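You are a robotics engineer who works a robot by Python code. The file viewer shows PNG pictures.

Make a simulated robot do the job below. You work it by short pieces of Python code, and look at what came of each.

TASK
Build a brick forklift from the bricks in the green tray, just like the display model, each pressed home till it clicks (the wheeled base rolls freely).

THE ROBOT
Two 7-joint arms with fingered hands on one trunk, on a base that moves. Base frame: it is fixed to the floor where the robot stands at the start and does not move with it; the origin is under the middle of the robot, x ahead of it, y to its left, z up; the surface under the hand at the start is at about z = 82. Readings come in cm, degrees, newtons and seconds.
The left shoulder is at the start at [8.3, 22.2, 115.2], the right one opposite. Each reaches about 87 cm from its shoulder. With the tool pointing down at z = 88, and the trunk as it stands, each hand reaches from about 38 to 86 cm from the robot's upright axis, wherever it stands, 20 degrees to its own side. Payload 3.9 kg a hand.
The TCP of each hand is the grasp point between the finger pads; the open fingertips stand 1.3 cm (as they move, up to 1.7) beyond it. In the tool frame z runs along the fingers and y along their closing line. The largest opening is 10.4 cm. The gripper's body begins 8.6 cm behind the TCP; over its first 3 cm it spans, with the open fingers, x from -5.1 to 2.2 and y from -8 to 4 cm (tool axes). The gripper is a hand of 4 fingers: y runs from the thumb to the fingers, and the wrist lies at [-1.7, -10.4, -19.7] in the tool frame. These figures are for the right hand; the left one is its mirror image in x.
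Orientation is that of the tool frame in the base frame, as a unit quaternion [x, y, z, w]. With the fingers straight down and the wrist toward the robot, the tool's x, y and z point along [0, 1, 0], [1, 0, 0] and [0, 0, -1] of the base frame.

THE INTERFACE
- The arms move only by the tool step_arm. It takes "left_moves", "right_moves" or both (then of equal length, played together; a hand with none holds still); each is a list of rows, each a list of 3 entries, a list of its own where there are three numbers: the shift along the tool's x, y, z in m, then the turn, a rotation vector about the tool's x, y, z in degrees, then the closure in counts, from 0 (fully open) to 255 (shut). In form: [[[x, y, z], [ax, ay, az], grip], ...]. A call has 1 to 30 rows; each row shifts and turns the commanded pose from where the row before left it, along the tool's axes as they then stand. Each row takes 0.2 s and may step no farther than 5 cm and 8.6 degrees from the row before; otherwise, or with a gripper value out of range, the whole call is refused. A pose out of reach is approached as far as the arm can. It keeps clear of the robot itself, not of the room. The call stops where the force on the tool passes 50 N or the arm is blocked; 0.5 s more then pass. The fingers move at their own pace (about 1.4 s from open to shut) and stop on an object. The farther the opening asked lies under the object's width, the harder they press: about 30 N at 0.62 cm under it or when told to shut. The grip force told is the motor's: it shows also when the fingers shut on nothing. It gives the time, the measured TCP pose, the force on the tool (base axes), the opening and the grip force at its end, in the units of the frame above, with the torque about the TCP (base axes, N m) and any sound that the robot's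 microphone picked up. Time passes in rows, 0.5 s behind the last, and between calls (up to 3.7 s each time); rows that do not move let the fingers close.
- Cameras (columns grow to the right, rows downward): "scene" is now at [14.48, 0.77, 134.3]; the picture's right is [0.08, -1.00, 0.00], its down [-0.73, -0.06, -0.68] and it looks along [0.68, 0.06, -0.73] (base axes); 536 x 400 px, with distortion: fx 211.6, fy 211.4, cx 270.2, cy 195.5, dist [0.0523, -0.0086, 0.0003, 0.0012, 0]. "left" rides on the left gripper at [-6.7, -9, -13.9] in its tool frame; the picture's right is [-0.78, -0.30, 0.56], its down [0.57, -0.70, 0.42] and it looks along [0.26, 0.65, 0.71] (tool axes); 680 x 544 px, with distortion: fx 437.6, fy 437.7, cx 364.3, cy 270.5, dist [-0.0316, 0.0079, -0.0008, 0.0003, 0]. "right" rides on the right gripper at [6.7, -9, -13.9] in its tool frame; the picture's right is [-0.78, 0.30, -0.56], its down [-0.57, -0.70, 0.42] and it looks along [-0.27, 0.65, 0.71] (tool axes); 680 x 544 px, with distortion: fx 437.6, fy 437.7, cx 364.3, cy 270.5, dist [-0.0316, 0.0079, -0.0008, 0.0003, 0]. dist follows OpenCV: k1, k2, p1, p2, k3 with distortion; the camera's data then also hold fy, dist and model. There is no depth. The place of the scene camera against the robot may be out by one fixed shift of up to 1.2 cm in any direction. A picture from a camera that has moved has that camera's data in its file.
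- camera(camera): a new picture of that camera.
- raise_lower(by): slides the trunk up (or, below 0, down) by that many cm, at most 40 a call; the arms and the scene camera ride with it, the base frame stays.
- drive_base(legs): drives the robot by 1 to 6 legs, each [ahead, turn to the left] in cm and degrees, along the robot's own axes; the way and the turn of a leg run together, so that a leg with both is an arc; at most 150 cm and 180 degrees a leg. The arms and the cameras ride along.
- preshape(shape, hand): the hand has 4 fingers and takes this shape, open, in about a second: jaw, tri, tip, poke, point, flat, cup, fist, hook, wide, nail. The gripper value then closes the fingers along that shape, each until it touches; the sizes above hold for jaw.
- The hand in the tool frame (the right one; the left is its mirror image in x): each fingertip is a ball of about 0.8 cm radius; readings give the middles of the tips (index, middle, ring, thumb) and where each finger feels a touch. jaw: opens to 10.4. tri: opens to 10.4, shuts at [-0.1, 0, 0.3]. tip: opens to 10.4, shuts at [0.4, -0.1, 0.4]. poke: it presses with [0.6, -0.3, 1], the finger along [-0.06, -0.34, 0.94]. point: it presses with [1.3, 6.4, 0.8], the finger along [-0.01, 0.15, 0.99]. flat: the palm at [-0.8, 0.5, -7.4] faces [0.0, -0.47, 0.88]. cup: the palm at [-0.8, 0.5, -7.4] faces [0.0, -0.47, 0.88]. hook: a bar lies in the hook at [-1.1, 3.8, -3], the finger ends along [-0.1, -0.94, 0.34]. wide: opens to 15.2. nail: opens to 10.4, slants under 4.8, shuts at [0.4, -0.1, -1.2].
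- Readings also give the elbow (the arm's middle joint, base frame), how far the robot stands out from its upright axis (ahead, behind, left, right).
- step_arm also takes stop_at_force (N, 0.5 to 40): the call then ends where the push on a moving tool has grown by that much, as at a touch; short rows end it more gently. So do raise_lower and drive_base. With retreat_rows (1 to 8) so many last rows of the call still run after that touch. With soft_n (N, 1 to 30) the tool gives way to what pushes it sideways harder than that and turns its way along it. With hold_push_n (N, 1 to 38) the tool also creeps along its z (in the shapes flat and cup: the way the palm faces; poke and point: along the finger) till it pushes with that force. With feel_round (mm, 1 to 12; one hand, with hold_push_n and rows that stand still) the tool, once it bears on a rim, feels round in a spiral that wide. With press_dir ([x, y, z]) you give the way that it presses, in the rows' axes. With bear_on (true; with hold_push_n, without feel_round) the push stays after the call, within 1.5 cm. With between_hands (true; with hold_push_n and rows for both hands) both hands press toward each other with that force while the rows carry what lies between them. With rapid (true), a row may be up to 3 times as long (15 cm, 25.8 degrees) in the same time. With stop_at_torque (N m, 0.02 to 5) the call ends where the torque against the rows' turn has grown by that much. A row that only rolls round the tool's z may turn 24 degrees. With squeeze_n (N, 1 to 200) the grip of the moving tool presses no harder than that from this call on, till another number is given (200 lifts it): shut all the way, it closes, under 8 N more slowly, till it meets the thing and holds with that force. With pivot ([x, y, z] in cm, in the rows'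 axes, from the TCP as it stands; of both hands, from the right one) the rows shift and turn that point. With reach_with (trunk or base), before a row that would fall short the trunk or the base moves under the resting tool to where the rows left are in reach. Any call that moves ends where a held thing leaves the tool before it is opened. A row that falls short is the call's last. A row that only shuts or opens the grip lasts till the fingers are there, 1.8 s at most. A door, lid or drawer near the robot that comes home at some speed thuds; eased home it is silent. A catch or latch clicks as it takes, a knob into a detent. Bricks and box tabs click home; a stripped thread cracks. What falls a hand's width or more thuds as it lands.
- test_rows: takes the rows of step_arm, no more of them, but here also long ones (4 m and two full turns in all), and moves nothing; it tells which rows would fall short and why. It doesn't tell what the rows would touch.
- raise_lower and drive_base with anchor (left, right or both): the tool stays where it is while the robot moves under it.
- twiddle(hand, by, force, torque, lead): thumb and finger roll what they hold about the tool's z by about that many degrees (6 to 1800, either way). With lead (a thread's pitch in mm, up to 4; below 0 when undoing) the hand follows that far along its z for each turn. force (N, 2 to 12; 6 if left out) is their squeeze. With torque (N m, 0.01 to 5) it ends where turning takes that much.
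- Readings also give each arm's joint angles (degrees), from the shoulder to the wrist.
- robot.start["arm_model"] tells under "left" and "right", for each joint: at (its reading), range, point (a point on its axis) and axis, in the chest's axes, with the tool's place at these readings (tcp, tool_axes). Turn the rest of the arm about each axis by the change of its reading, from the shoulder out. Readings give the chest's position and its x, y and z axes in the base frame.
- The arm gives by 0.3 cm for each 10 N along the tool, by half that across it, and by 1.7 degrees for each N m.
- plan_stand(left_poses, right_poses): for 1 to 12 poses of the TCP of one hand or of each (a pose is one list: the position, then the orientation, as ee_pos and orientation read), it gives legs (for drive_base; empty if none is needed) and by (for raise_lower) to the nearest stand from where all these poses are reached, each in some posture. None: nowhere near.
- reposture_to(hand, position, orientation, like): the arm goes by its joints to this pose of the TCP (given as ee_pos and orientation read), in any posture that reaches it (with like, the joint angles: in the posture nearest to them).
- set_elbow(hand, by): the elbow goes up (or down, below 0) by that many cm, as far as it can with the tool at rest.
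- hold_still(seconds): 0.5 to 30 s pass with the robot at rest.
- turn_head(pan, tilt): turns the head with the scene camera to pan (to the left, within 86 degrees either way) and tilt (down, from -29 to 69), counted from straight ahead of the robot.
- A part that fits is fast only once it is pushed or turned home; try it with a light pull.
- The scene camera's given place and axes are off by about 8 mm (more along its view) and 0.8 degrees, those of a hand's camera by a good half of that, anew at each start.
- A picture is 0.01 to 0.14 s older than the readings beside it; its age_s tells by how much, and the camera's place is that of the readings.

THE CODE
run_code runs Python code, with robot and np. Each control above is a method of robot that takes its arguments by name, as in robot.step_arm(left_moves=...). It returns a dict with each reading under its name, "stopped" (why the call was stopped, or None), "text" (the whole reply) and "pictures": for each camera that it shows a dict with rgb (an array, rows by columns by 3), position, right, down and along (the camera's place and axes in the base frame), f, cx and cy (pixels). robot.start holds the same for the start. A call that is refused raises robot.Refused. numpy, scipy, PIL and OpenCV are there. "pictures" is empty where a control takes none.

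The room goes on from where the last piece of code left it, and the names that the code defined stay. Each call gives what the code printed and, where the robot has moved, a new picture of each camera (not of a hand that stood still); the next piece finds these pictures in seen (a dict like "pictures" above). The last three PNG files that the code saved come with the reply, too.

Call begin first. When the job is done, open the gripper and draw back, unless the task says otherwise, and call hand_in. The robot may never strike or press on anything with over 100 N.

Request:
begin()

```text
The code runs in /workdir/runs/start0.
clock: 0.0
left_ee_pos: [53.08, 32.02, 116.08]
left_orientation: [0.707, 0.708, 0.0, 0.0]
left_wrist_force: [-0.4, 0.1, -0.6]
left_moment: [0.0, 0.0, -0.01]
left_gripper_width: 10.37
left_grasp_force: 0.1
left_shape: jaw
left_fingertips: [[-1.24, 5.9, 0.26], [1.15, 5.97, 0.38], [3.47, 6.04, 0.01], [0.02, -6.04, 0.09]]
left_joint angles: [39.4, 86.0, -5.2, 120.7, 81.4, -90.4, 41.9]
left_elbow: [17.26, 49.53, 117.02]
right_ee_pos: [45.47, -14.95, 110.99]
right_orientation: [0.707, 0.708, 0.0, 0.001]
right_wrist_force: [-0.5, -0.1, -0.9]
right_moment: [0.01, -0.01, 0.0]
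right_gripper_width: 10.37
right_grasp_force: 0.0
right_shape: jaw
right_fingertips: [[1.14, 5.95, 0.27], [-1.11, 5.95, 0.34], [-3.48, 5.86, 0.0], [-0.05, -6.04, 0.2]]
right_joint angles: [62.4, 76.7, -25.8, 124.0, -102.7, 96.6, -123.7]
right_elbow: [23.87, -46.7, 118.36]
trunk travel left (down, up): [-60.0, 34.0]
robot x, y, heading: [-0.15, -0.16, 0.1]
stands out: [60.8, 23.5, 56.9, 54.0]
chest position: [-0.06, -0.02, 114.68]
chest axes: [[1.0, 0.0, -0.0002], [0.0, 1.0, 0.0], [0.0002, 0.0, 1.0]]
head pan, tilt: [4.6, 47.1]
at 0 s; pictures: scene, right, left
```

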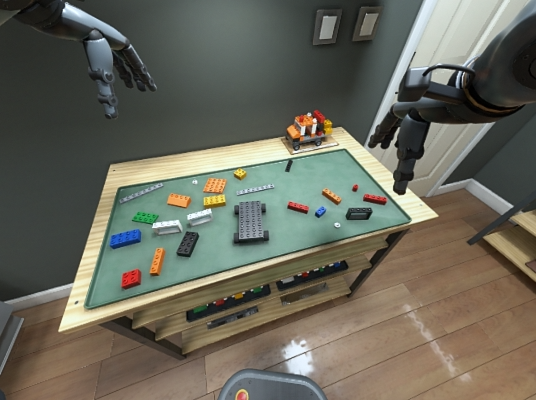

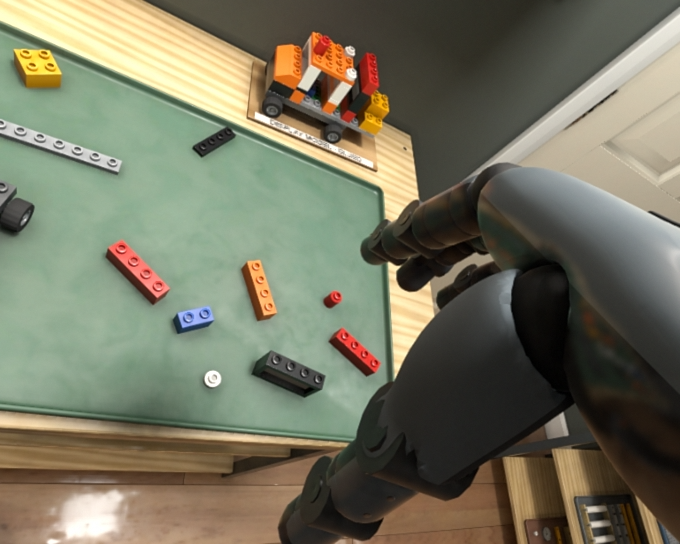

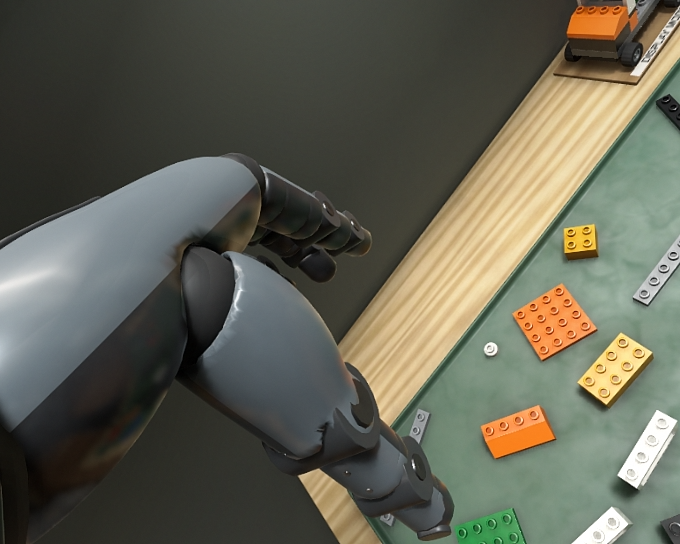

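```python
import time, os
print(robot.start.keys())
for k,v in robot.start.items():
    if k not in ('pictures','text'): print(k, v)
for c,p in robot.start['pictures'].items():
    print(c, {k:v for k,v in p.items() if k!='rgb'})
from PIL import Image
import cv2
def up(rgb, box=None, s=3, name='z.png'):
    im=Image.fromarray(np.asarray(rgb).astype(np.uint8))
    if box: im=im.crop(box)
    im=im.resize((int(im.width*s),int(im.height*s)),Image.LANCZOS)
    im.save(name); return im
up(robot.start['pictures']['scene']['rgb'],(50,90,450,340),3.5,'a.png')
up(robot.start['pictures']['right']['rgb'],(230,10,430,190),5,'b.png')
print(os.listdir('.'))
print([m for m in dir(robot) if not m.startswith('_')])
```

```text
dict_keys(['stopped', 'text', 'clock', 'left_ee_pos', 'left_orientation', 'left_wrist_force', 'left_moment', 'left_gripper_width', 'left_grasp_force', 'left_shape', 'left_fingertips', 'left_joint angles', 'left_elbow', 'right_ee_pos', 'right_orientation', 'right_wrist_force', 'right_moment', 'right_gripper_width', 'right_grasp_force', 'right_shape', 'right_fingertips', 'right_joint angles', 'right_elbow', 'trunk travel left (down, up)', 'robot x, y, heading', 'stands out', 'chest position', 'chest axes', 'head pan, tilt', 'pictures', 'arm_model'])
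stopped None
clock 0.0
left_ee_pos [53.08, 32.02, 116.08]
left_orientation [0.707, 0.708, 0.0, 0.0]
left_wrist_force [-0.4, 0.1, -0.6]
left_moment [0.0, 0.0, -0.01]
left_gripper_width 10.37
left_grasp_force 0.1
left_shape jaw
left_fingertips [[-1.24, 5.9, 0.26], [1.15, 5.97, 0.38], [3.47, 6.04, 0.01], [0.02, -6.04, 0.09]]
left_joint angles [39.4, 86.0, -5.2, 120.7, 81.4, -90.4, 41.9]
left_elbow [17.26, 49.53, 117.02]
right_ee_pos [45.47, -14.95, 110.99]
right_orientation [0.707, 0.708, 0.0, 0.001]
right_wrist_force [-0.5, -0.1, -0.9]
right_moment [0.01, -0.01, 0.0]
right_gripper_width 10.37
right_grasp_force 0.0
right_shape jaw
right_fingertips [[1.14, 5.95, 0.27], [-1.11, 5.95, 0.34], [-3.48, 5.86, 0.0], [-0.05, -6.04, 0.2]]
right_joint angles [62.4, 76.7, -25.8, 124.0, -102.7, 96.6, -123.7]
right_elbow [23.87, -46.7, 118.36]
trunk travel left (down, up) [-60.0, 34.0]
robot x, y, heading [-0.15, -0.16, 0.1]
stands out [60.8, 23.5, 56.9, 54.0]
chest position [-0.06, -0.02, 114.68]
chest axes [[1.0, 0.0, -0.0002], [0.0, 1.0, 0.0], [0.0002, 0.0, 1.0]]
head pan, tilt [4.6, 47.1]
arm_model {'left': {'at': [39.43, 85.99, -5.21, 120.71, 81.44, -90.38, 41.93], 'range': [[-66.0, 170.0], [-23.0, 147.0], [-147.0, 147.0], [2.0, 144.0], [-164.0, 164.0], [-115.0, 115.0], [-172.0, 172.0]], 'point': [[6.98, 15.35, 0.01], [8.29, 22.16, 0.46], [10.28, 30.6, 0.53], [17.38, 49.71, 2.29], [25.66, 44.61, 8.07], [42.62, 33.71, 21.04], [45.93, 33.71, 16.65]], 'axis': [[0.0, -0.9553, -0.2956], [0.7723, -0.1877, 0.6069], [-0.2297, -0.9732, -0.0087], [0.5197, -0.1151, -0.8466], [-0.5902, 0.6681, -0.4531], [-0.5335, -0.744, -0.4022], [-0.6019, 0.0, 0.7985]], 'slides': [False, False, False, False, False, False, False], 'tcp': [53.07, 32.03, 1.39], 'tool_axes': [[-0.0001, 1.0, 0.0], [1.0, 0.0001, 0.0002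], [0.0002, 0.0, -1.0]]}, 'right': {'at': [62.41, 76.73, -25.79, 123.98, -102.74, 96.62, -123.67], 'range': [[-66.0, 170.0], [-23.0, 147.0], [-147.0, 147.0], [2.0, 144.0], [-164.0, 164.0], [-115.0, 115.0], [-172.0, 172.0]], 'point': [[6.98, -15.36, 0.01], [8.8, -21.98, 1.06], [12.7, -29.73, 1.33], [24.02, -46.63, 3.53], [30.42, -39.16, 9.11], [34.91, -16.59, 15.84], [38.23, -16.59, 11.45]], 'axis': [[0.0, -0.9554, 0.2955], [-0.463, -0.2619, -0.8468], [0.4492, -0.8929, 0.0305], [-0.4865, -0.2159, 0.8466], [0.3704, 0.8267, 0.4236], [-0.6645, 0.5545, -0.501], [0.6021, 0.0, -0.7984]], 'slides': [False, False, False, False, False, False, False], 'tcp': [45.36, -14.91, -3.81], 'tool_axes': [[0.0, 1.0, 0.0], [1.0, 0.0, 0.0003], [0.0003, 0.0, -1.0]]}}
scene {'position': array([ 14.48,   0.77, 134.3 ]), 'right': array([ 0.081 , -0.9967,  0.    ]), 'down': array([-0.7297, -0.0593, -0.6812]), 'along': array([ 0.679 ,  0.0551, -0.7321]), 'f': 211.6, 'cx': 270.2, 'cy': 195.5, 'fy': 211.4, 'dist': array([ 0.0523, -0.0086,  0.0003,  0.0012,  0.    ]), 'model': 'radial', 'age_s': 0.042}
right {'position': array([ 36.48,  -8.09, 124.75]), 'right': array([ 0.2957, -0.7762,  0.5568]), 'down': array([-0.7026, -0.5717, -0.4237]), 'along': array([ 0.6472, -0.266 , -0.7144]), 'f': 437.6, 'cx': 364.3, 'cy': 270.5, 'fy': 437.7, 'dist': array([-0.0316,  0.0079, -0.0008,  0.0003,  0.    ]), 'model': 'radial', 'age_s': 0.027}
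left {'position': array([ 44.15,  25.29, 130.07]), 'right': array([-0.2958, -0.7763, -0.5568]), 'down': array([-0.7022,  0.5718, -0.4242]), 'along': array([ 0.6476,  0.2655, -0.7142]), 'f': 437.6, 'cx': 364.3, 'cy': 270.5, 'fy': 437.7, 'dist': array([-0.0316,  0.0079, -0.0008,  0.0003,  0.    ]), 'model': 'radial', 'age_s': 0.035}
['now.json', '.link', '.new', 'a.png', '.mark', '.shown', 'printed.txt', 'pics', 'b.png']
['Refused', 'start']
at 0 s; pictures: a.png, b.png
```

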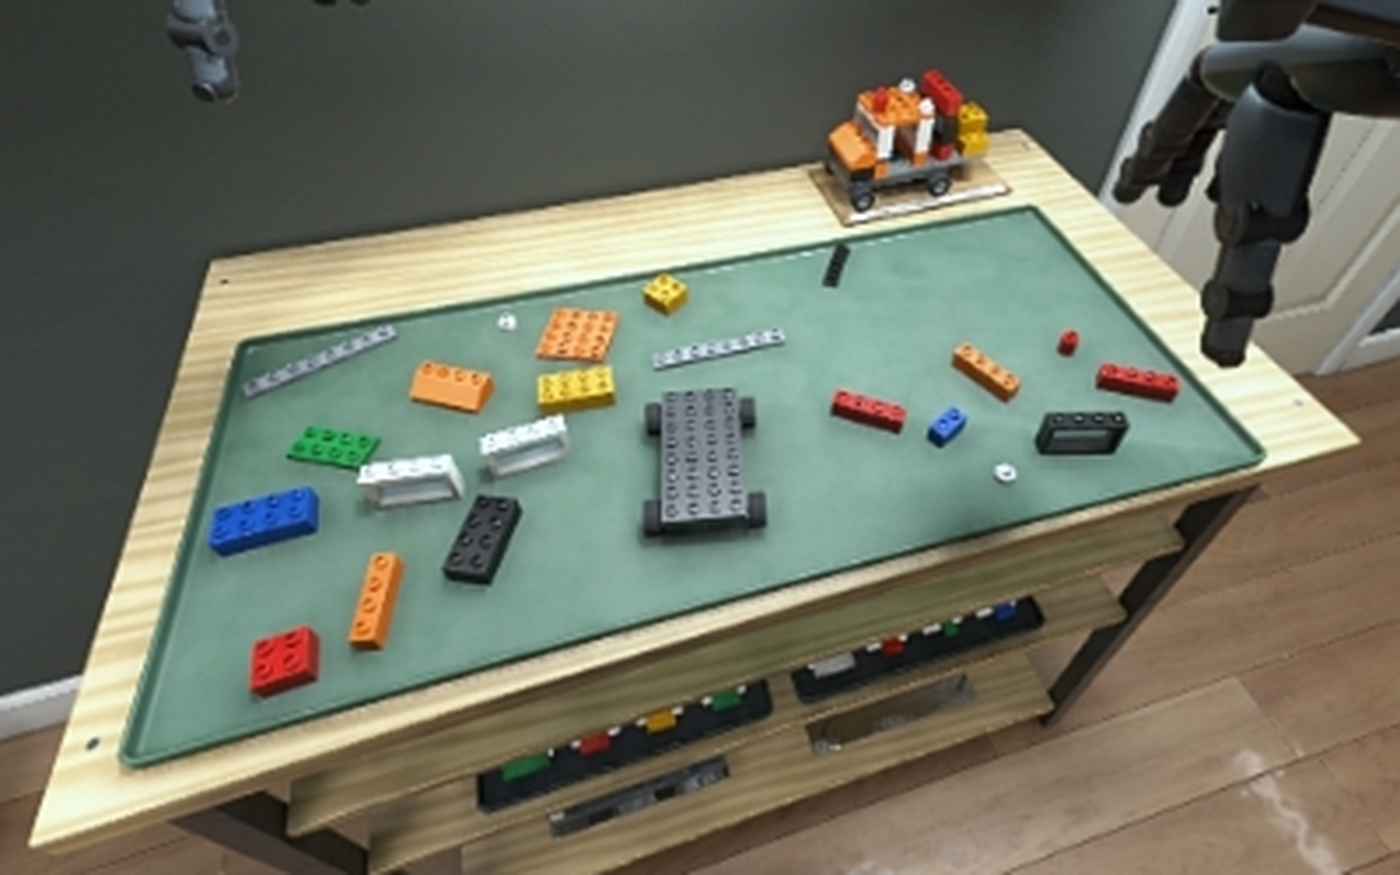

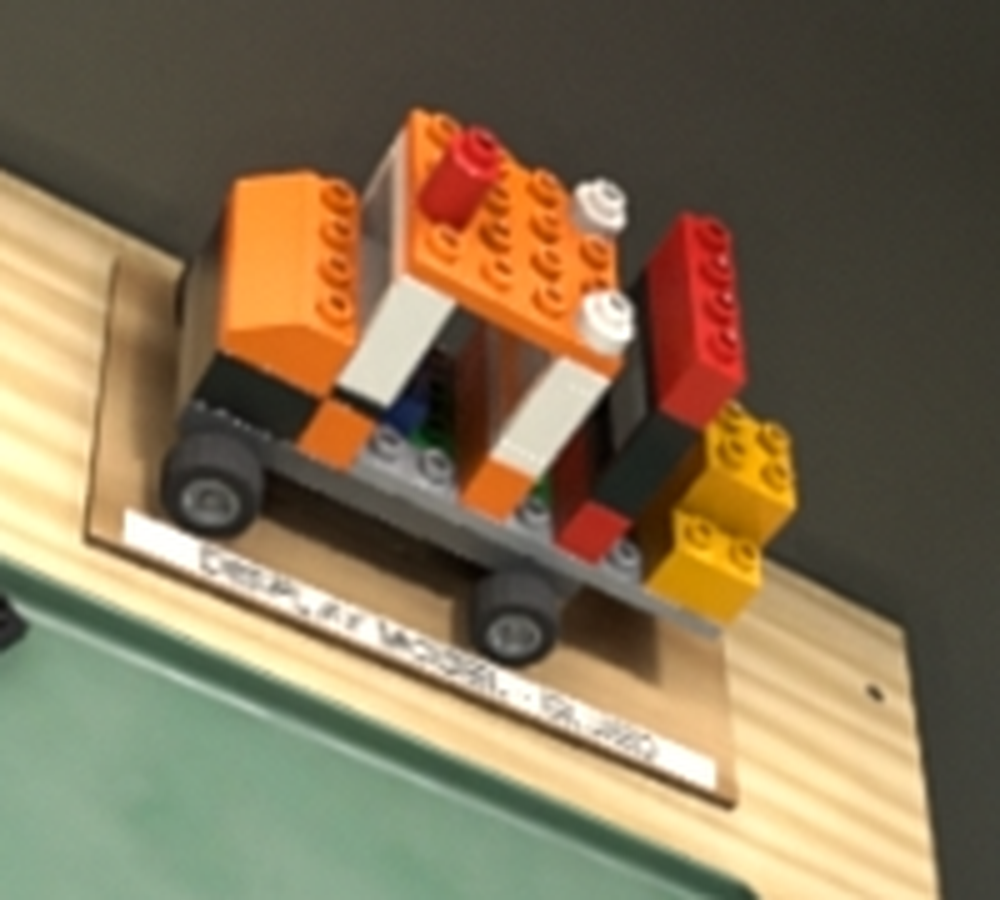

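```python
lib = r'''
import numpy as np, cv2, pickle, time
from PIL import Image, ImageDraw
from scipy.spatial.transform import Rotation as Rot
def Kof(p): return np.array([[p['f'],0,p['cx']],[0,p.get('fy',p['f']),p['cy']],[0,0,1.]])
def Rof(p):
    R=np.array([p['right'],p['down'],p['along']],float).T
    u,s,vt=np.linalg.svd(R); return u@vt
def ray(p,uv):
    uv=np.asarray(uv,float).reshape(-1,1,2)
    n=cv2.undistortPoints(uv,Kof(p),np.asarray(p['dist'],float)).reshape(-1,2)
    d=np.c_[n,np.ones(len(n))]@Rof(p).T
    return d/np.linalg.norm(d,axis=1,keepdims=True)
def bp(p,uv,z):
    d=ray(p,uv); o=np.asarray(p['position'],float)
    t=(z-o[2])/d[:,2]
    r=o+d*t[:,None]
    return r[0] if np.ndim(uv)==1 else r
def proj(p,X):
    X0=np.asarray(X,float); X=X0.reshape(-1,3)
    c=(X-np.asarray(p['position'],float))@Rof(p)
    x=c[:,0]/c[:,2]; y=c[:,1]/c[:,2]
    k1,k2,p1,p2,k3=p['dist']
    r2=x*x+y*y; f=1+k1*r2+k2*r2*r2+k3*r2**3
    xd=x*f+2*p1*x*y+p2*(r2+2*x*x); yd=y*f+p1*(r2+2*y*y)+2*p2*x*y
    r=np.c_[xd*p['f']+p['cx'], yd*p.get('fy',p['f'])+p['cy']]
    return r[0] if X0.ndim==1 else r
def tri(obs):
    A=np.zeros((3,3)); b=np.zeros(3)
    for p,uv in obs:
        d=ray(p,uv)[0]; M=np.eye(3)-np.outer(d,d); A+=M; b+=M@np.asarray(p['position'],float)
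    X=np.linalg.solve(A,b)
    return X,[np.round(proj(p,X)-np.array(uv),1) for p,uv in obs]
def up(rgb, box=None, s=3, name='z.png', grid=0, gamma=1.0):
    a=np.asarray(rgb)
    if gamma!=1: a=255*(a/255.)**gamma
    im=Image.fromarray(a.astype(np.uint8))
    if box: im=im.crop(box)
    else: box=(0,0,im.width,im.height)
    im=im.resize((int(im.width*s),int(im.height*s)),Image.BICUBIC)
    if grid:
        d=ImageDraw.Draw(im)
        for x in range((box[0]//grid+1)*grid,box[2],grid):
            X=(x-box[0]+0.5)*s; d.line([X,0,X,10],fill=(255,255,0)); d.text((X+2,10),str(x),fill=(255,255,0))
        for y in range((box[1]//grid+1)*grid,box[3],grid):
            Y=(y-box[1]+0.5)*s; d.line([0,Y,10,Y],fill=(255,255,0)); d.text((12,Y-4),str(y),fill=(255,255,0))
    if name: im.save(name)
    return im
def ortho(p,z,x0,x1,y0,y1,s=20,name='o.png',grid=5,gamma=1.0):
    # top view: image up = +x, image left = +y
    xs=x1-(np.arange(int((x1-x0)*s))+.5)/s; ys=y1-(np.arange(int((y1-y0)*s))+.5)/s
    XX,YY=np.meshgrid(xs,ys,indexing='ij')
    P=np.stack([XX,YY,np.full_like(XX,z)],-1).reshape(-1,3)
    uv=proj(p,P); c=(P-p['position'])@Rof(p)
    uv[(c[:,2]<0.1)|(np.hypot(c[:,0],c[:,1])>1.8*c[:,2])]=-10
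    uv=uv.reshape(XX.shape+(2,)).astype(np.float32)
    a=cv2.remap(np.asarray(p['rgb']).astype(np.uint8),uv[...,0],uv[...,1],cv2.INTER_CUBIC)
    if gamma!=1: a=(255*(a/255.)**gamma).astype(np.uint8)
    im=Image.fromarray(a)
    if grid:
        d=ImageDraw.Draw(im,'RGBA')
        for x in np.arange(np.ceil(x0/grid)*grid,x1,grid):
            Y=(x1-x)*s; d.line([0,Y,im.width,Y],fill=(255,255,255,60)); d.text((2,Y),'%g'%x,fill=(255,255,0))
        for y in np.arange(np.ceil(y0/grid)*grid,y1,grid):
            X=(y1-y)*s; d.line([X,0,X,im.height],fill=(255,255,255,60)); d.text((X+2,2),'%g'%y,fill=(255,255,0))
    if name: im.save(name)
    return im
'''
open('/workdir/lib1.py','w').write(lib) if os.access('/workdir',os.W_OK) else open('lib1.py','w').write(lib)
exec(lib)
np.set_printoptions(precision=2,suppress=True,linewidth=160)
P0=robot.start['pictures']
ortho(P0['scene'],82,25,105,-55,60,12,'a.png')
ortho(P0['right'],82,35,100,-50,15,14,'b.png')
ortho(P0['left'],82,35,100,-20,45,14,'c.png')
```

```text
at 0 s; pictures: a.png, b.png, c.png
```

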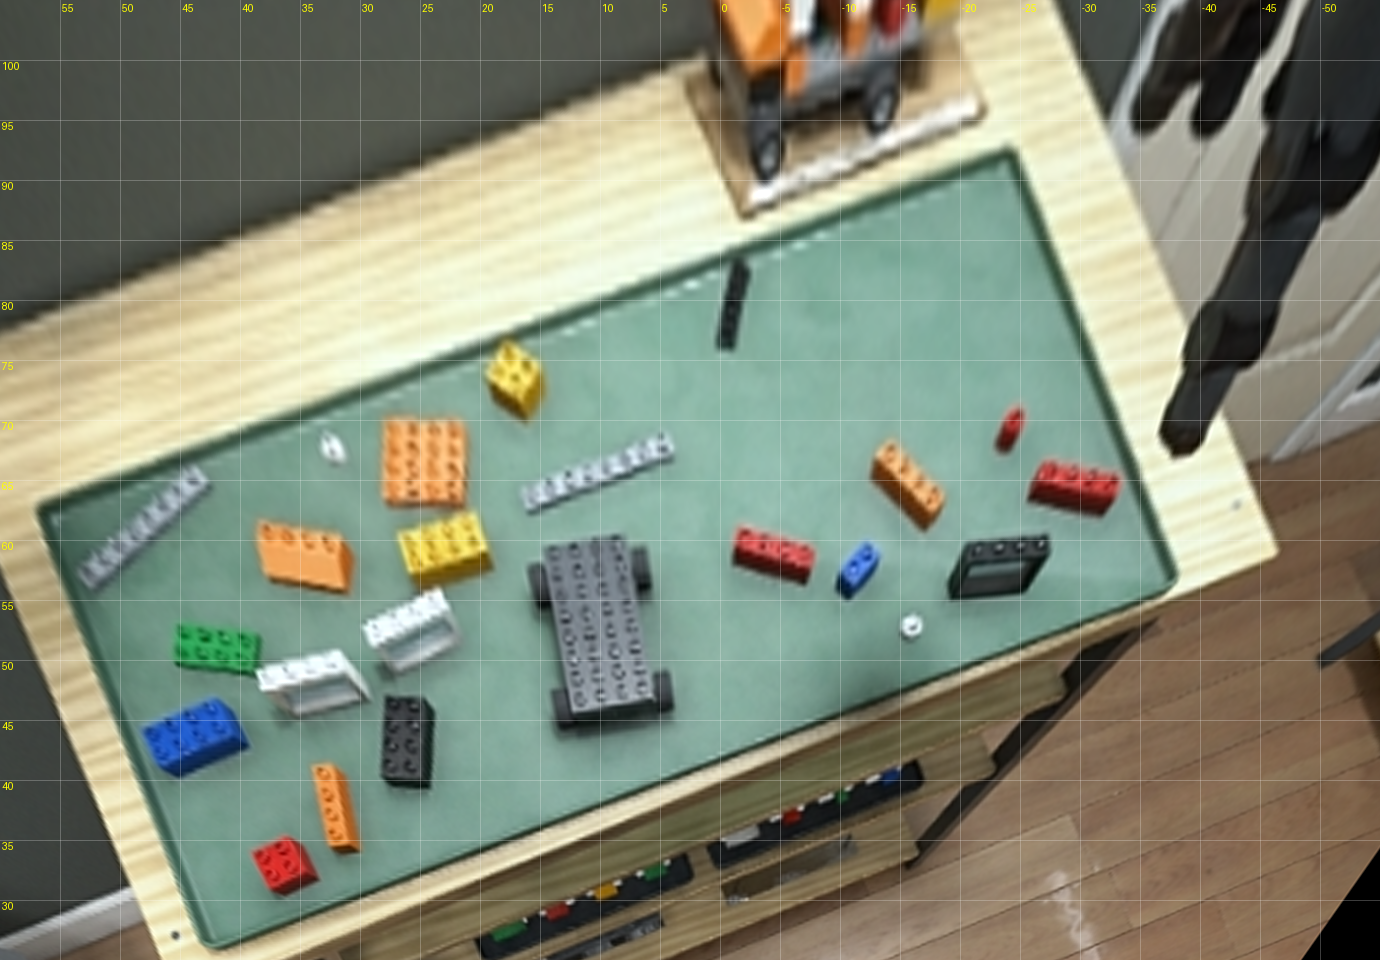

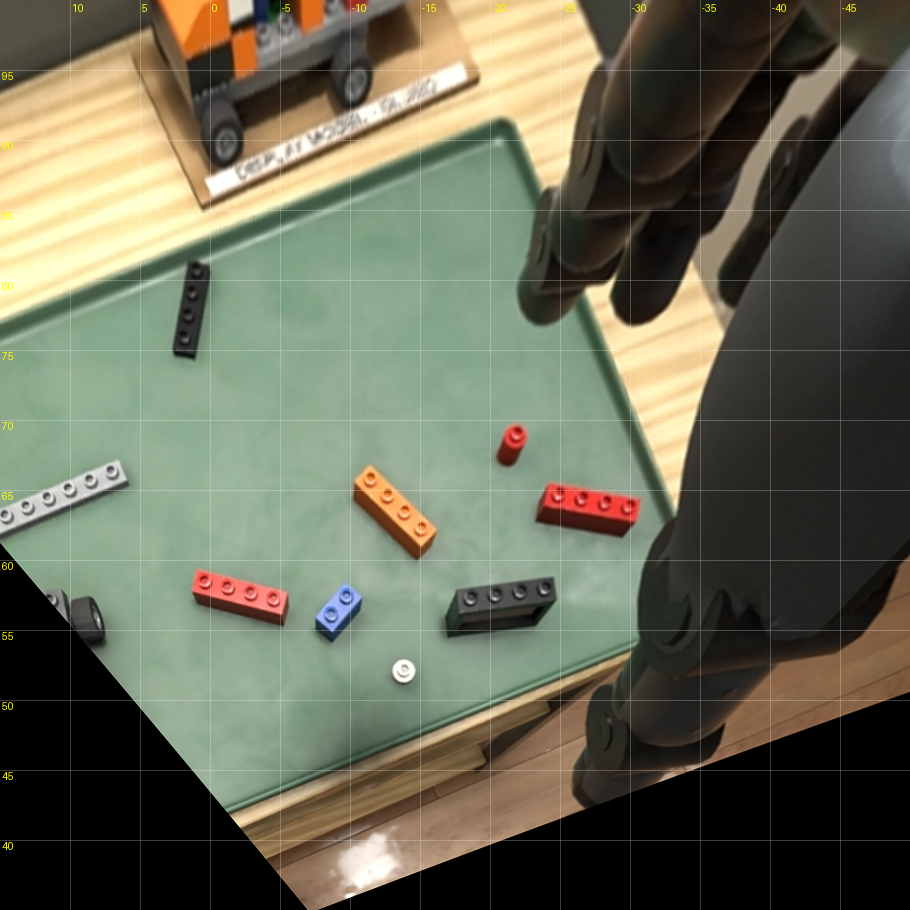

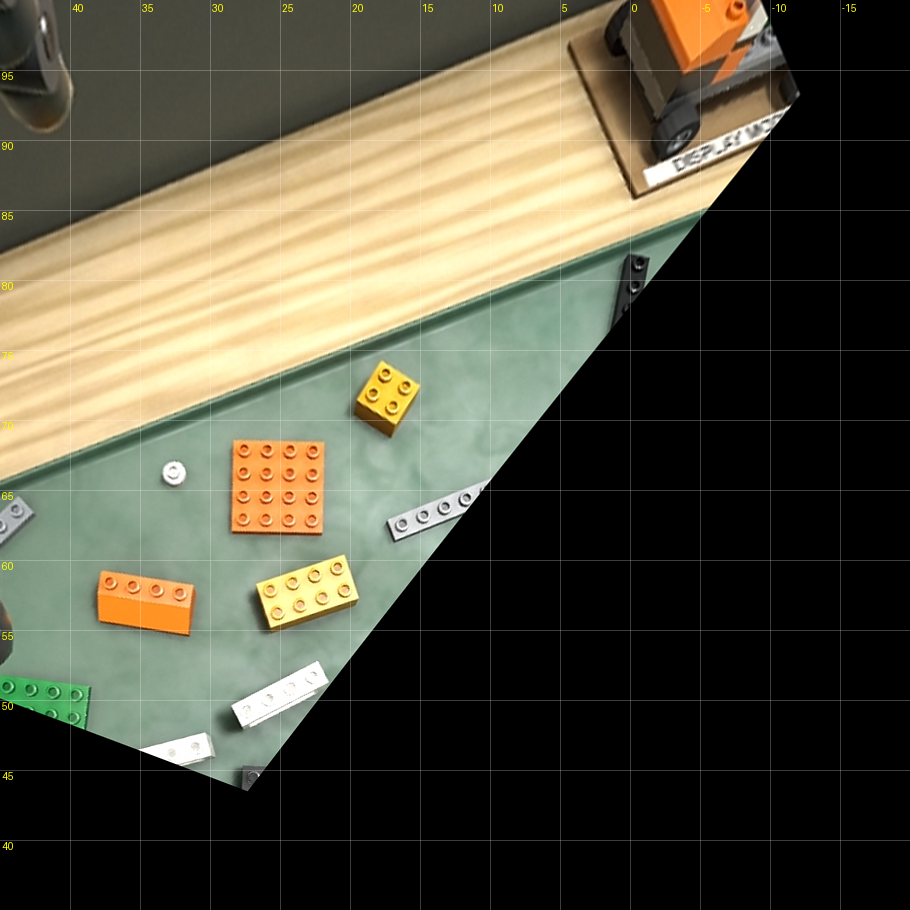

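```python
lib2 = r'''
ST={}
LOG=[]
def upd(r):
    global ST
    for k,v in r.items():
        if k not in('pictures',): ST[k]=v
    ST['last']=r
    return r
def Rq(q): return Rot.from_quat(q).as_matrix()
def pose(h): return np.array(ST[h+'_ee_pos'],float), Rq(ST[h+'_orientation'])
def Rdown(yaw):
    a=np.radians(yaw); y=np.array([np.cos(a),np.sin(a),0]); z=np.array([0,0,-1.]); return np.c_[np.cross(y,z),y,z]
def Rz(a): return Rot.from_euler('z',a,degrees=True).as_matrix()
def RV(v): return Rot.from_rotvec(np.asarray(v,float),degrees=True).as_matrix()
def rv(R): return Rot.from_matrix(R).as_rotvec(degrees=True)
def quat(R): return [float(x) for x in Rot.from_matrix(R).as_quat()]
GRIP={'left':0,'right':0}
def rows_between(p0,R0,p1,R1,g,dmax=4.0,amax=8.0,n=None):
    d=np.asarray(p1,float)-p0; w=rv(R0.T@R1)
    if n is None: n=max(1,int(np.ceil(np.linalg.norm(d)/dmax-1e-9)),int(np.ceil(np.linalg.norm(w)/amax-1e-9)))
    rows=[];R=R0.copy()
    for i in range(n):
        rows.append([[float(x) for x in R.T@d/n/100],[float(x) for x in w/n],int(g)]); R=R@RV(w/n)
    return rows
def brief(h):
    p,R=pose(h)
    print(h,'t',ST['clock'],'p',p,'yaw %.1f'%np.degrees(np.arctan2(R[1,1],R[0,1])),'z',R[:,2].round(3).tolist(),'F',ST[h+'_wrist_force'],'M',ST[h+'_moment'],'w',ST[h+'_gripper_width'],'gf',ST[h+'_grasp_force'],'stop',ST['stopped'])
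def lasttext():
    print([l for l in ST['text'].split('\n') if not any(l.startswith(k) for k in ('left_','right_','clock','trunk travel','robot x','stands out','chest','head pan'))])
PICS=[]
def snap(c):
    r=robot.camera(camera=c); p=r['pictures'][c]
    upd(r)
    p=dict(p); p['cam']=c; p['id']=len(PICS)
    if c!='scene': p['tcp']=pose(c)
    PICS.append(p); return p
'''
open('lib2.py','w').write(lib2); exec(lib2)
upd(robot.start)
r=upd(robot.turn_head(pan=-45,tilt=65)); print(r['text'])
r=robot.camera(camera='scene'); print(r.keys()); print(r['text'])
p1=snap('scene')
upd(robot.turn_head(pan=0,tilt=69)); p2=snap('scene')
up(p1['rgb'],None,2,'a.png'); up(p2['rgb'],None,2,'b.png')
print(bp(P0['scene'],(470,243),0), [bp(P0['scene'],(270,369),z) for z in (10,20,30)])
```

```text
clock: 1.6
left_ee_pos: [53.08, 32.02, 116.08]
left_orientation: [0.707, 0.708, 0.0, 0.0]
left_wrist_force: [0.7, 0.1, -0.1]
left_moment: [0.01, -0.01, -0.03]
left_gripper_width: 10.37
left_grasp_force: 0.1
left_shape: jaw
left_fingertips: [[-1.24, 5.9, 0.26], [1.15, 5.97, 0.38], [3.47, 6.04, 0.01], [0.02, -6.04, 0.09]]
left_joint angles: [39.4, 86.0, -5.2, 120.7, 81.4, -90.4, 41.9]
left_elbow: [17.26, 49.53, 117.02]
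right_ee_pos: [45.47, -14.95, 110.99]
right_orientation: [0.707, 0.708, 0.0, 0.001]
right_wrist_force: [0.8, 0.0, -0.2]
right_moment: [0.02, 0.01, 0.02]
right_gripper_width: 10.37
right_grasp_force: 0.1
right_shape: jaw
right_fingertips: [[1.14, 5.95, 0.27], [-1.11, 5.95, 0.34], [-3.48, 5.86, 0.0], [-0.05, -6.04, 0.2]]
right_joint angles: [62.4, 76.7, -25.8, 124.0, -102.7, 96.6, -123.7]
right_elbow: [23.87, -46.7, 118.36]
trunk travel left (down, up): [-60.0, 34.0]
robot x, y, heading: [-0.15, -0.16, 0.1]
stands out: [60.8, 23.5, 56.9, 54.0]
chest position: [-0.06, -0.03, 114.68]
chest axes: [[1.0, 0.0, -0.0001], [0.0, 1.0, 0.0], [0.0001, 0.0, 1.0]]
head pan, tilt: [-45.0, 65.1]
dict_keys(['stopped', 'text', 'taken', 'pictures'])
taken
[ 105.4  -130.73    0.  ] [array([24. ,  1.7, 10. ]), array([23.24,  1.63, 20.  ]), array([22.47,  1.55, 30.  ])]
at 3 s; pictures: scene, a.png, b.png
```

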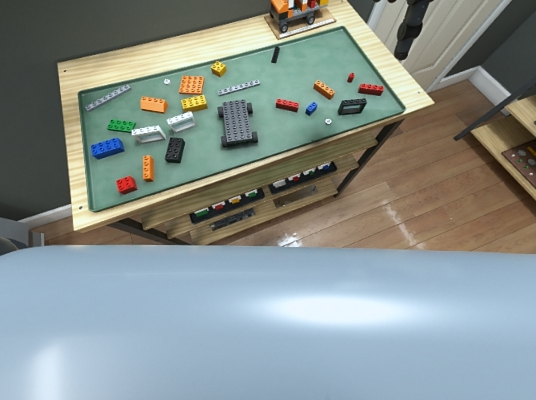

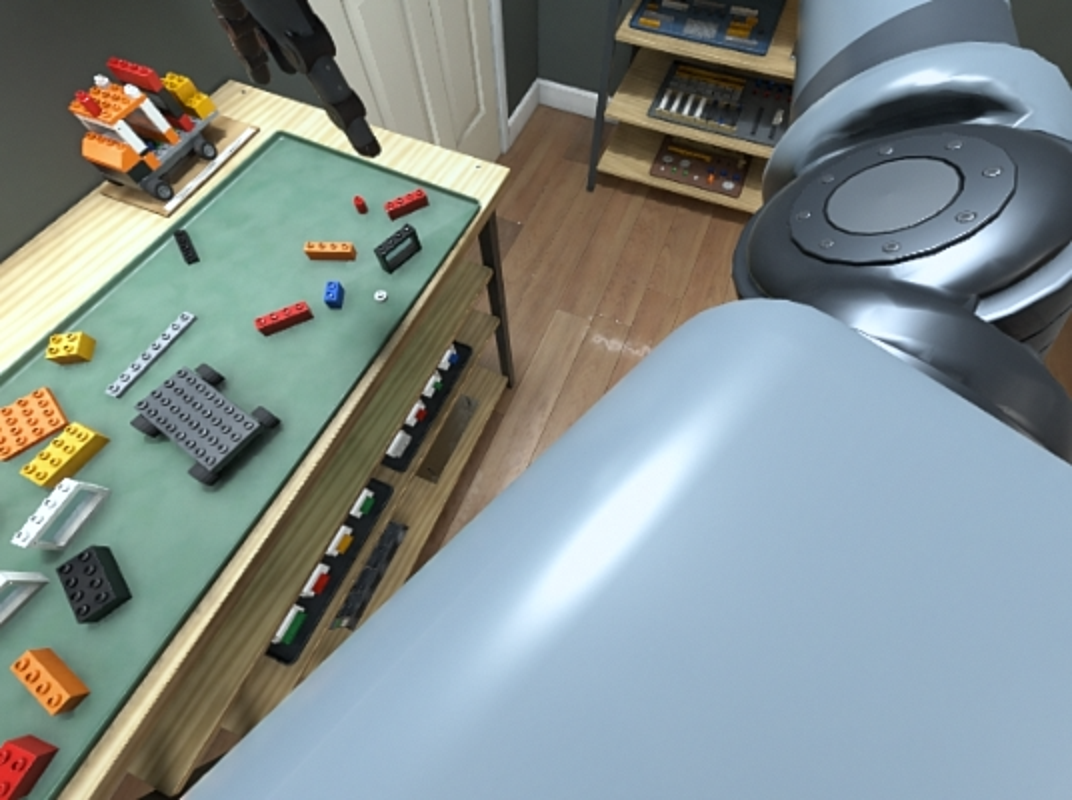

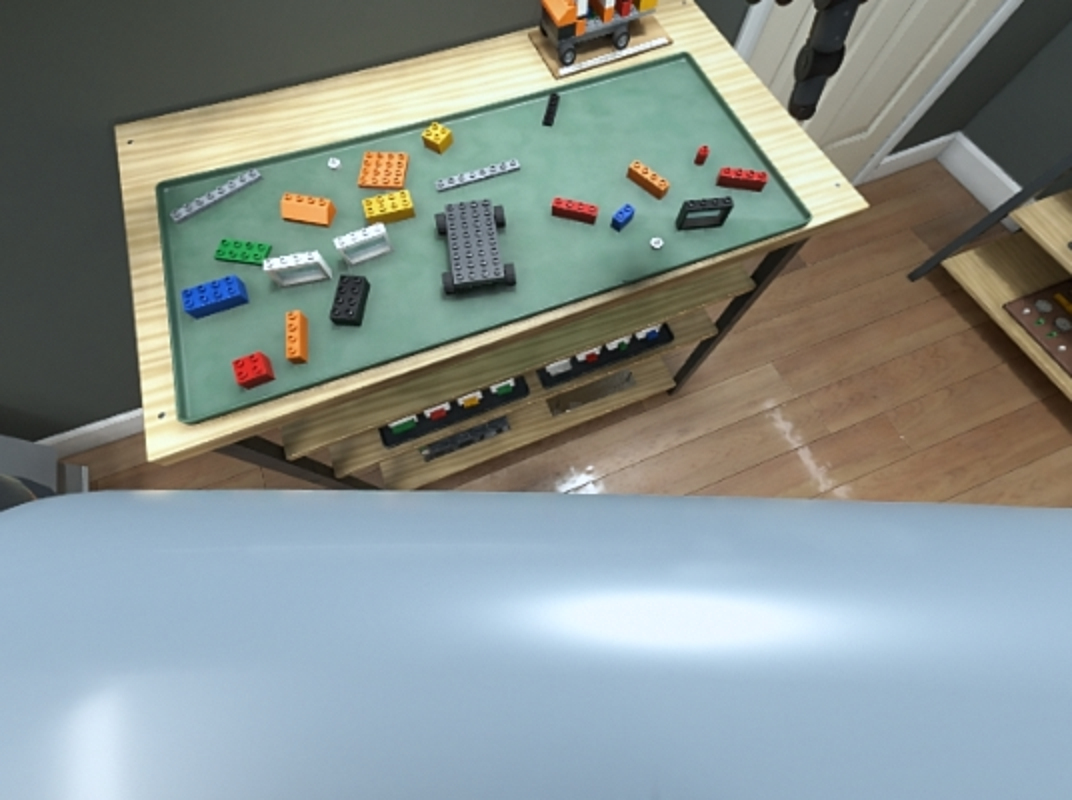

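```python
upd(robot.turn_head(pan=0,tilt=48))
r=upd(robot.drive_base(legs=[[0,-60],[27,0],[0,80],[3,0]]))
print(r['text'])
```

```text
clock: 13.2
left_ee_pos: [55.34, 26.08, 115.9]
left_orientation: [0.573, 0.82, -0.001, -0.001]
left_wrist_force: [1.2, -0.1, 0.5]
left_moment: [-0.01, 0.03, 0.0]
left_gripper_width: 10.37
left_grasp_force: 0.1
left_shape: jaw
left_fingertips: [[-1.24, 5.9, 0.26], [1.15, 5.97, 0.38], [3.47, 6.04, 0.01], [0.02, -6.04, 0.09]]
left_joint angles: [39.6, 85.9, -5.4, 120.7, 81.4, -90.4, 42.0]
left_elbow: [15.53, 30.34, 117.13]
right_ee_pos: [64.1, -20.65, 110.84]
right_orientation: [0.574, 0.819, -0.002, -0.001]
right_wrist_force: [-0.1, -0.4, 0.4]
right_moment: [0.02, 0.02, 0.03]
right_gripper_width: 10.38
right_grasp_force: 0.0
right_shape: jaw
right_fingertips: [[1.14, 5.95, 0.27], [-1.11, 5.95, 0.34], [-3.45, 5.94, 0.0], [-0.05, -6.04, 0.2]]
right_joint angles: [62.4, 76.8, -25.8, 124.0, -102.7, 96.6, -123.6]
right_elbow: [54.95, -57.97, 118.06]
trunk travel left (down, up): [-60.0, 34.0]
robot x, y, heading: [15.99, -22.39, 20.1]
stands out: [61.1, 23.6, 56.9, 54.0]
chest position: [16.53, -22.24, 114.67]
chest axes: [[0.9393, 0.343, -0.0027], [-0.343, 0.9394, -0.0002], [0.0025, 0.0011, 1.0]]
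head pan, tilt: [0.0, 48.1]
at 13 s; pictures: scene, right, left
```

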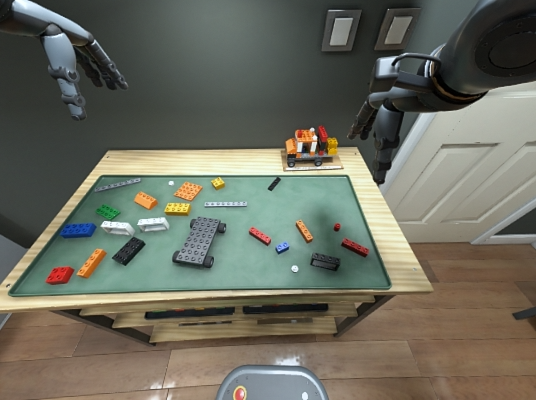

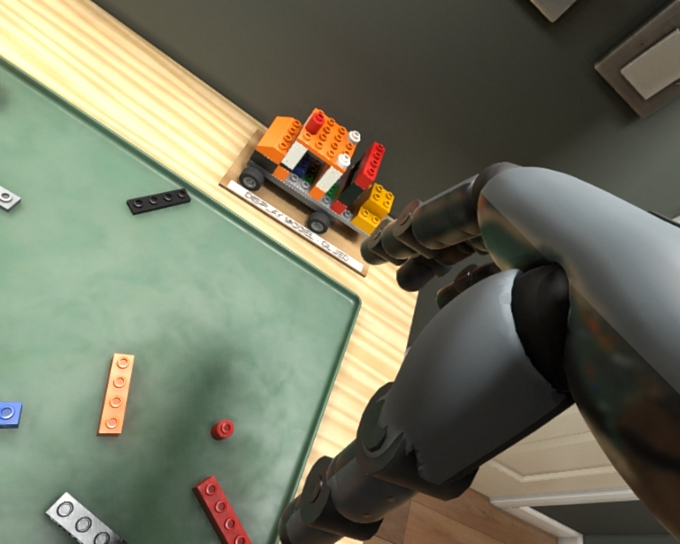

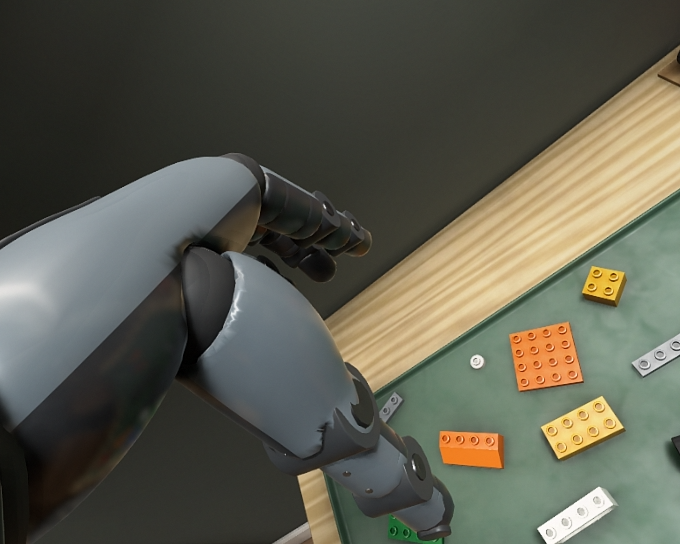

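```python
lib3 = r'''
from scipy.optimize import least_squares
TH=20.3
def W(u,v,z=0): return Rz(TH)@np.array([u,v,z],float)
def TF(p): return np.asarray(p,float)@Rz(TH)
CAM={}
for h in('left','right'):
    p=robot.start['pictures'][h]; t=np.array(robot.start[h+'_ee_pos']); R=np.array([[0,1,0],[1,0,0],[0,0,-1.]])
    R=Rq(robot.start[h+'_orientation'])
    CAM[h]=(R.T@(p['position']-t), R.T@Rof(p))
AM=robot.start['arm_model']
def fk(h,q,chest=None):
    m=AM[h]; R=np.eye(3); t=np.zeros(3); pts=[]
    for i in range(7):
        p=np.array(m['point'][i]); a=np.array(m['axis'][i]); a=a/np.linalg.norm(a)
        pts.append(R@p+t)
        Ri=RV(a*(q[i]-m['at'][i]))
        t=t+R@(p-Ri@p); R=R@Ri
    P=R@np.array(m['tcp'])+t; RR=R@np.array(m['tool_axes']).T
    c=np.array(ST['chest position']) if chest is None else chest[0]
    C=np.array(ST['chest axes']).T if chest is None else chest[1]
    return C@P+c, C@RR, np.array(pts)@C.T+c
def ik(h,p,R,q0=None,wreg=0.01,chest=None,margin=3):
    m=AM[h]; rg=np.array(m['range']); lo=rg[:,0]+margin; hi=rg[:,1]-margin
    q0=np.array(ST[h+'_joint angles'] if q0 is None else q0,float); q0=np.clip(q0,lo+.01,hi-.01)
    def f(q):
        P,RR,_=fk(h,q,chest)
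        u,s,vt=np.linalg.svd(RR)
        return np.r_[P-p,0.3*rv(R.T@(u@vt)),wreg*(q-q0)]
    s=least_squares(f,q0,bounds=(lo,hi),max_nfev=60)
    return s.x,np.linalg.norm(s.fun[:6])
def handpts(h):
    xs=np.linspace(-5.1,2.9,3); ys=np.linspace(-8,7.5,5); zs=np.linspace(-12.9,1.3,5)
    P=np.array([[x,y,z] for x in xs for y in ys for z in zs])
    cube=np.array([[x,y,z] for x in(-1,1) for y in(-1,1) for z in(-1,1)])
    P=np.r_[P,np.array([6.7,-9,-13.9])+2.5*cube,np.array([-1.7,-10.4,-19.7])+4*cube]
    if h=='left': P=P*[-1,1,1]
    return P
def view_pose(h,target,dist,az,el,roll,pix):
    # az: table-frame heading of the line of sight, el: its angle below level
    a=np.radians(az+TH); e=np.radians(el)
    d=np.array([np.cos(a)*np.cos(e),np.sin(a)*np.cos(e),-np.sin(e)])
    r=np.array([np.sin(a),-np.cos(a),0]); Rc=np.c_[r,np.cross(d,r),d]@RV([0,0,roll])
    n=np.array([(pix[0]-364.3)/437.6,(pix[1]-270.5)/437.6,1]); n/=np.linalg.norm(n)
    ax=np.cross(n,[0,0,1]); Rn=RV(ax/np.linalg.norm(ax)*np.degrees(np.arccos(n[2])))
    Rc=Rc@Rn
    Rt=Rc@CAM[h][1].T
    return np.asarray(target)-d*dist-Rt@CAM[h][0],Rt
def boxdist(P,lo,hi):
    return np.linalg.norm(np.maximum(0,np.maximum(np.array(lo)-P,P-np.array(hi))),axis=1).min()
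def goto(h,p,R=None,g=None,dmax=4.0,amax=8.0,n=None,extra=0,**kw):
    p0,R0=CMD[h] if USECMD else pose(h)
    if R is None: R=R0
    if g is None: g=GRIP[h]
    rows=rows_between(p0,R0,np.asarray(p,float),R,g,dmax,amax,n)
    rows+= [[[0,0,0],[0,0,0],int(g)]]*extra
    for i in range(0,len(rows),30):
        r=upd(robot.step_arm(**{h+'_moves':rows[i:i+30]},**kw))
        if r['stopped']: break
    GRIP[h]=g
    CMD[h]=(np.asarray(p,float),R) if not r['stopped'] else pose(h)
    return r
USECMD=False
CMD={h:pose(h) for h in('left','right')}
'''
open('lib3.py','w').write(lib3); exec(lib3)
print(CAM)
for h in ('left','right'):
    P,R,pts=fk(h,ST[h+'_joint angles']); print(P,pose(h)[0],pts[3])
pr=snap('right'); ps=snap('scene')
up(pr['rgb'],(200,80,420,290),5,'a.png',grid=20)
X,e=tri([(P0['right'],(250,117)),(pr,(221,182))]); print(TF(X),e)
for uv in [(221,182),(368,277)]: print(TF(bp(pr,uv,82.3)))
for uv in [(109,150),(356,147),(432,292),(323,50),(355,50),(378,50),(412,50)]: 
    d=ray(ps,uv)[0]; o=ps['position']; print(TF(bp(ps,uv,82)), TF(o+d*(94-TF(o)[0])/TF(d)[0]))
```

```text
{'left': (array([ -6.72,  -8.94, -13.99]), array([[-0.78,  0.57,  0.26],
       [-0.3 , -0.7 ,  0.65],
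       [ 0.56,  0.42,  0.71]])), 'right': (array([  6.85,  -8.96, -13.78]), array([[-0.78, -0.57, -0.27],
       [ 0.3 , -0.7 ,  0.65],
       [-0.56,  0.42,  0.72]]))}
[ 55.45  26.   115.89] [ 55.34  26.08 115.9 ] [ 15.87  30.42 116.89]
[ 64.24 -20.71 110.73] [ 64.1  -20.65 110.84] [ 55.07 -57.82 118.16]
[ 80.59 -29.41  81.9 ] [array([-0.1, -0.6]), array([-0. ,  0.7])]
[ 80.34 -29.42  82.3 ]
[ 81.95 -51.54  82.3 ]
[93.13 37.04 82.  ] [94.   37.82 81.36]
[ 95.28 -61.94  82.  ] [ 94.   -61.32  82.91]
[ 39.   -63.61  82.  ] [  94.   -184.73  -88.37]
[226.12 -69.75  82.  ] [ 94.   -41.78 115.75]
[224.49 -94.85  82.  ] [ 94.   -50.81 115.6 ]
[ 223.01 -112.41   82.  ] [ 94.   -57.27 115.46]
[ 220.48 -137.48   82.  ] [ 94.   -66.74 115.23]
at 13 s; pictures: a.png
```

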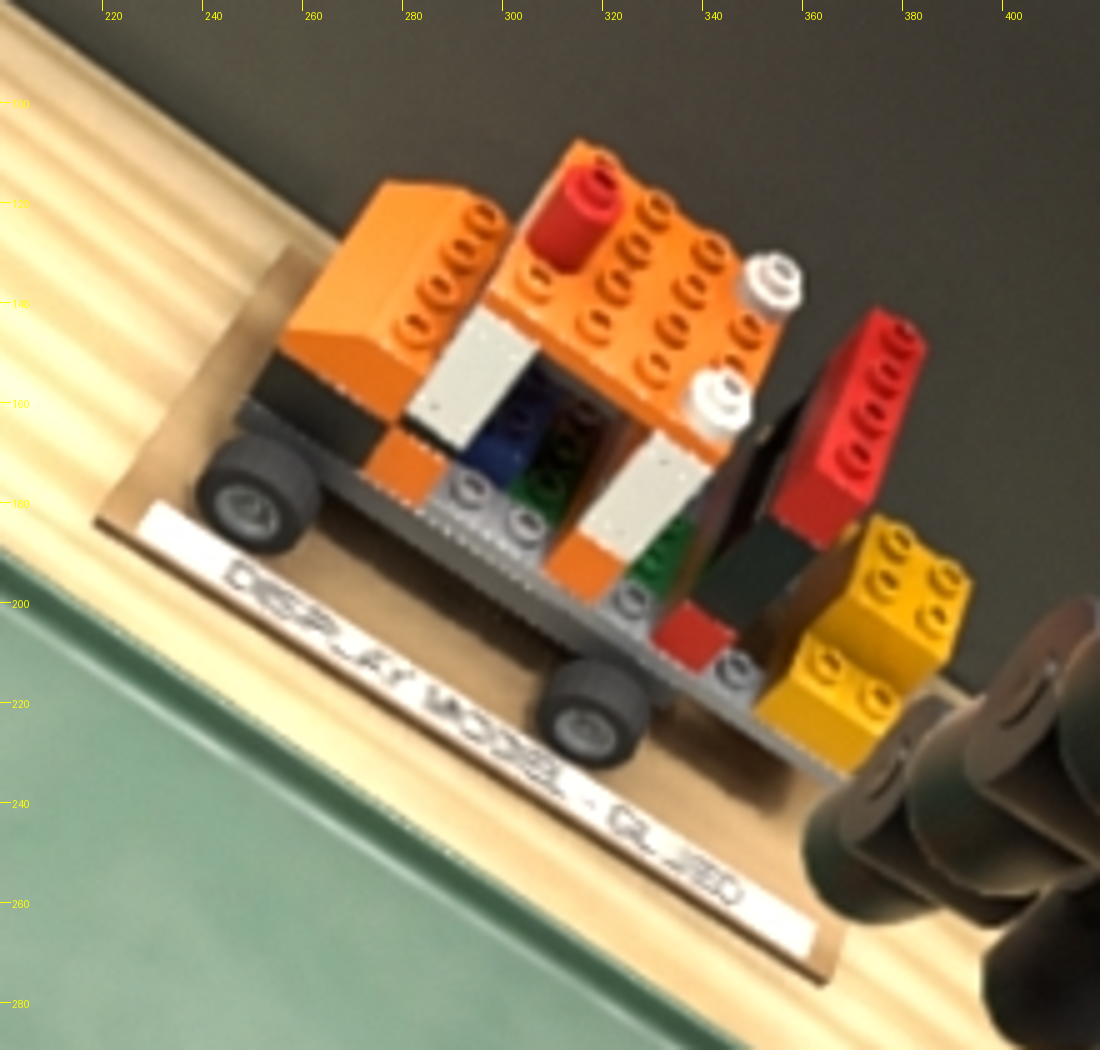

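```python
MOD=W(86.5,-40.5,89)
def clear(h,p,R):
    P=TF(handpts(h)@R.T+p)
    return min(boxdist(P,[81,-51,80],[91,-30,96]), 93.5-P[:,0].max(), P[:,2].min()-86.5)
def pathok(h,p0,R0,p1,R1,q,n=8):
    w=rv(R0.T@R1); c=99; e=0
    for t in np.linspace(0,1,n+1)[1:]:
        p=p0+(p1-p0)*t; R=R0@RV(w*t); c=min(c,clear(h,p,R))
        q,er=ik(h,p,R,q); e=max(e,er)
    return c,e,q
def plan_view(h,target,dist,az,el,pix,rolls=range(-180,180,20),show=True):
    out=[]
    p0,R0=pose(h)
    for roll in rolls:
        p,R=view_pose(h,target,dist,az,el,roll,pix)
        c=clear(h,p,R)
        if c<2: continue
        ang=np.linalg.norm(rv(R0.T@R))
        if ang>120: continue
        c2,e,q=pathok(h,p0,R0,p,R,ST[h+'_joint angles'])
        el_=fk(h,q)[2][3]
        if show: print(roll,TF(p),'ang %.0f c %.1f c2 %.1f e %.2f'%(ang,c,c2,e),q.round(0),TF(el_))
        out.append((roll,p,R,c2,e,ang))
    return {o[0]:o[1:] for o in out}
o=plan_view('right',MOD,22,0,18,(220,230))
```

```text
at 13 s; pictures: none, as the robot has not moved
```

```python
for dist,el,pix in [(25,18,(200,230)),(24,30,(200,230)),(23,45,(200,230)),(24,70,(200,230))]:
    print(dist,el); o=plan_view('right',MOD,dist,0,el,pix)
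```

```text
25 18
24 30
23 45
24 70
at 13 s; pictures: none, as the robot has not moved
```

```python
for roll in range(-180,180,30):
    p,R=view_pose('right',MOD,24,0,30,roll,(200,230))
    P=TF(handpts('right')@R.T+p)
    print(roll,TF(p),R[:,2],boxdist(P,[81,-51,80],[91,-30,96]), 93.5-P[:,0].max(), P[:,2].min()-86.5, np.linalg.norm(rv(pose('right')[1].T@R)))
```

```text
-180 [ 81.94 -34.13  97.32] [1.   0.07 0.01] 0.0 7.9648291569841945 2.7632565652577057 146.65830069715562
-150 [ 83.2  -37.45  99.51] [ 0.97 -0.16 -0.16] 0.0 4.707958503234721 6.3217714589270315 117.61648910483339
-120 [ 83.46 -41.58  99.96] [ 0.87 -0.28 -0.41] 0.0 2.8114452864745516 9.014268148383792 88.93623296820972
-90 [ 82.66 -45.43  98.57] [ 0.71 -0.26 -0.65] 0.0 2.7834586915695922 7.753575214289853 61.199687168651494
-60 [ 81.   -47.95  95.7 ] [ 0.54 -0.11 -0.83] 0.0 4.631497704023417 3.8713721516758 36.68648973275718
-30 [ 78.93 -48.48  92.12] [ 0.41  0.14 -0.9 ] 0.0 6.971333309936924 0.7716532946385684 26.71505199168713
0 [ 77.01 -46.87  88.79] [ 0.34  0.42 -0.84] 0.0 8.781278163911537 -3.4347428274764837 43.004916727535914
30 [ 75.75 -43.55  86.61] [ 0.37  0.65 -0.66] 0.0 10.723749209057758 -4.685636578889429 68.93427355744532
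60 [ 75.49 -39.42  86.15] [ 0.47  0.78 -0.42] 0.0 12.278262897507787 -7.970493827543905 97.0466576520426
90 [ 76.29 -35.57  87.54] [ 0.63  0.76 -0.17] 0.5282885418183412 13.028288541818341 -8.018968031850207 125.86453547747956
120 [ 77.95 -33.05  90.41] [0.8  0.6  0.01] 0.27285737629375717 12.772857376293757 -4.9251976935840815 154.96222156331768
150 [ 80.02 -32.52  93.99] [0.93 0.35 0.08] 0.0 11.580411975458091 -1.2581398728069502 175.84027358035303
at 13 s; pictures: none, as the robot has not moved
```

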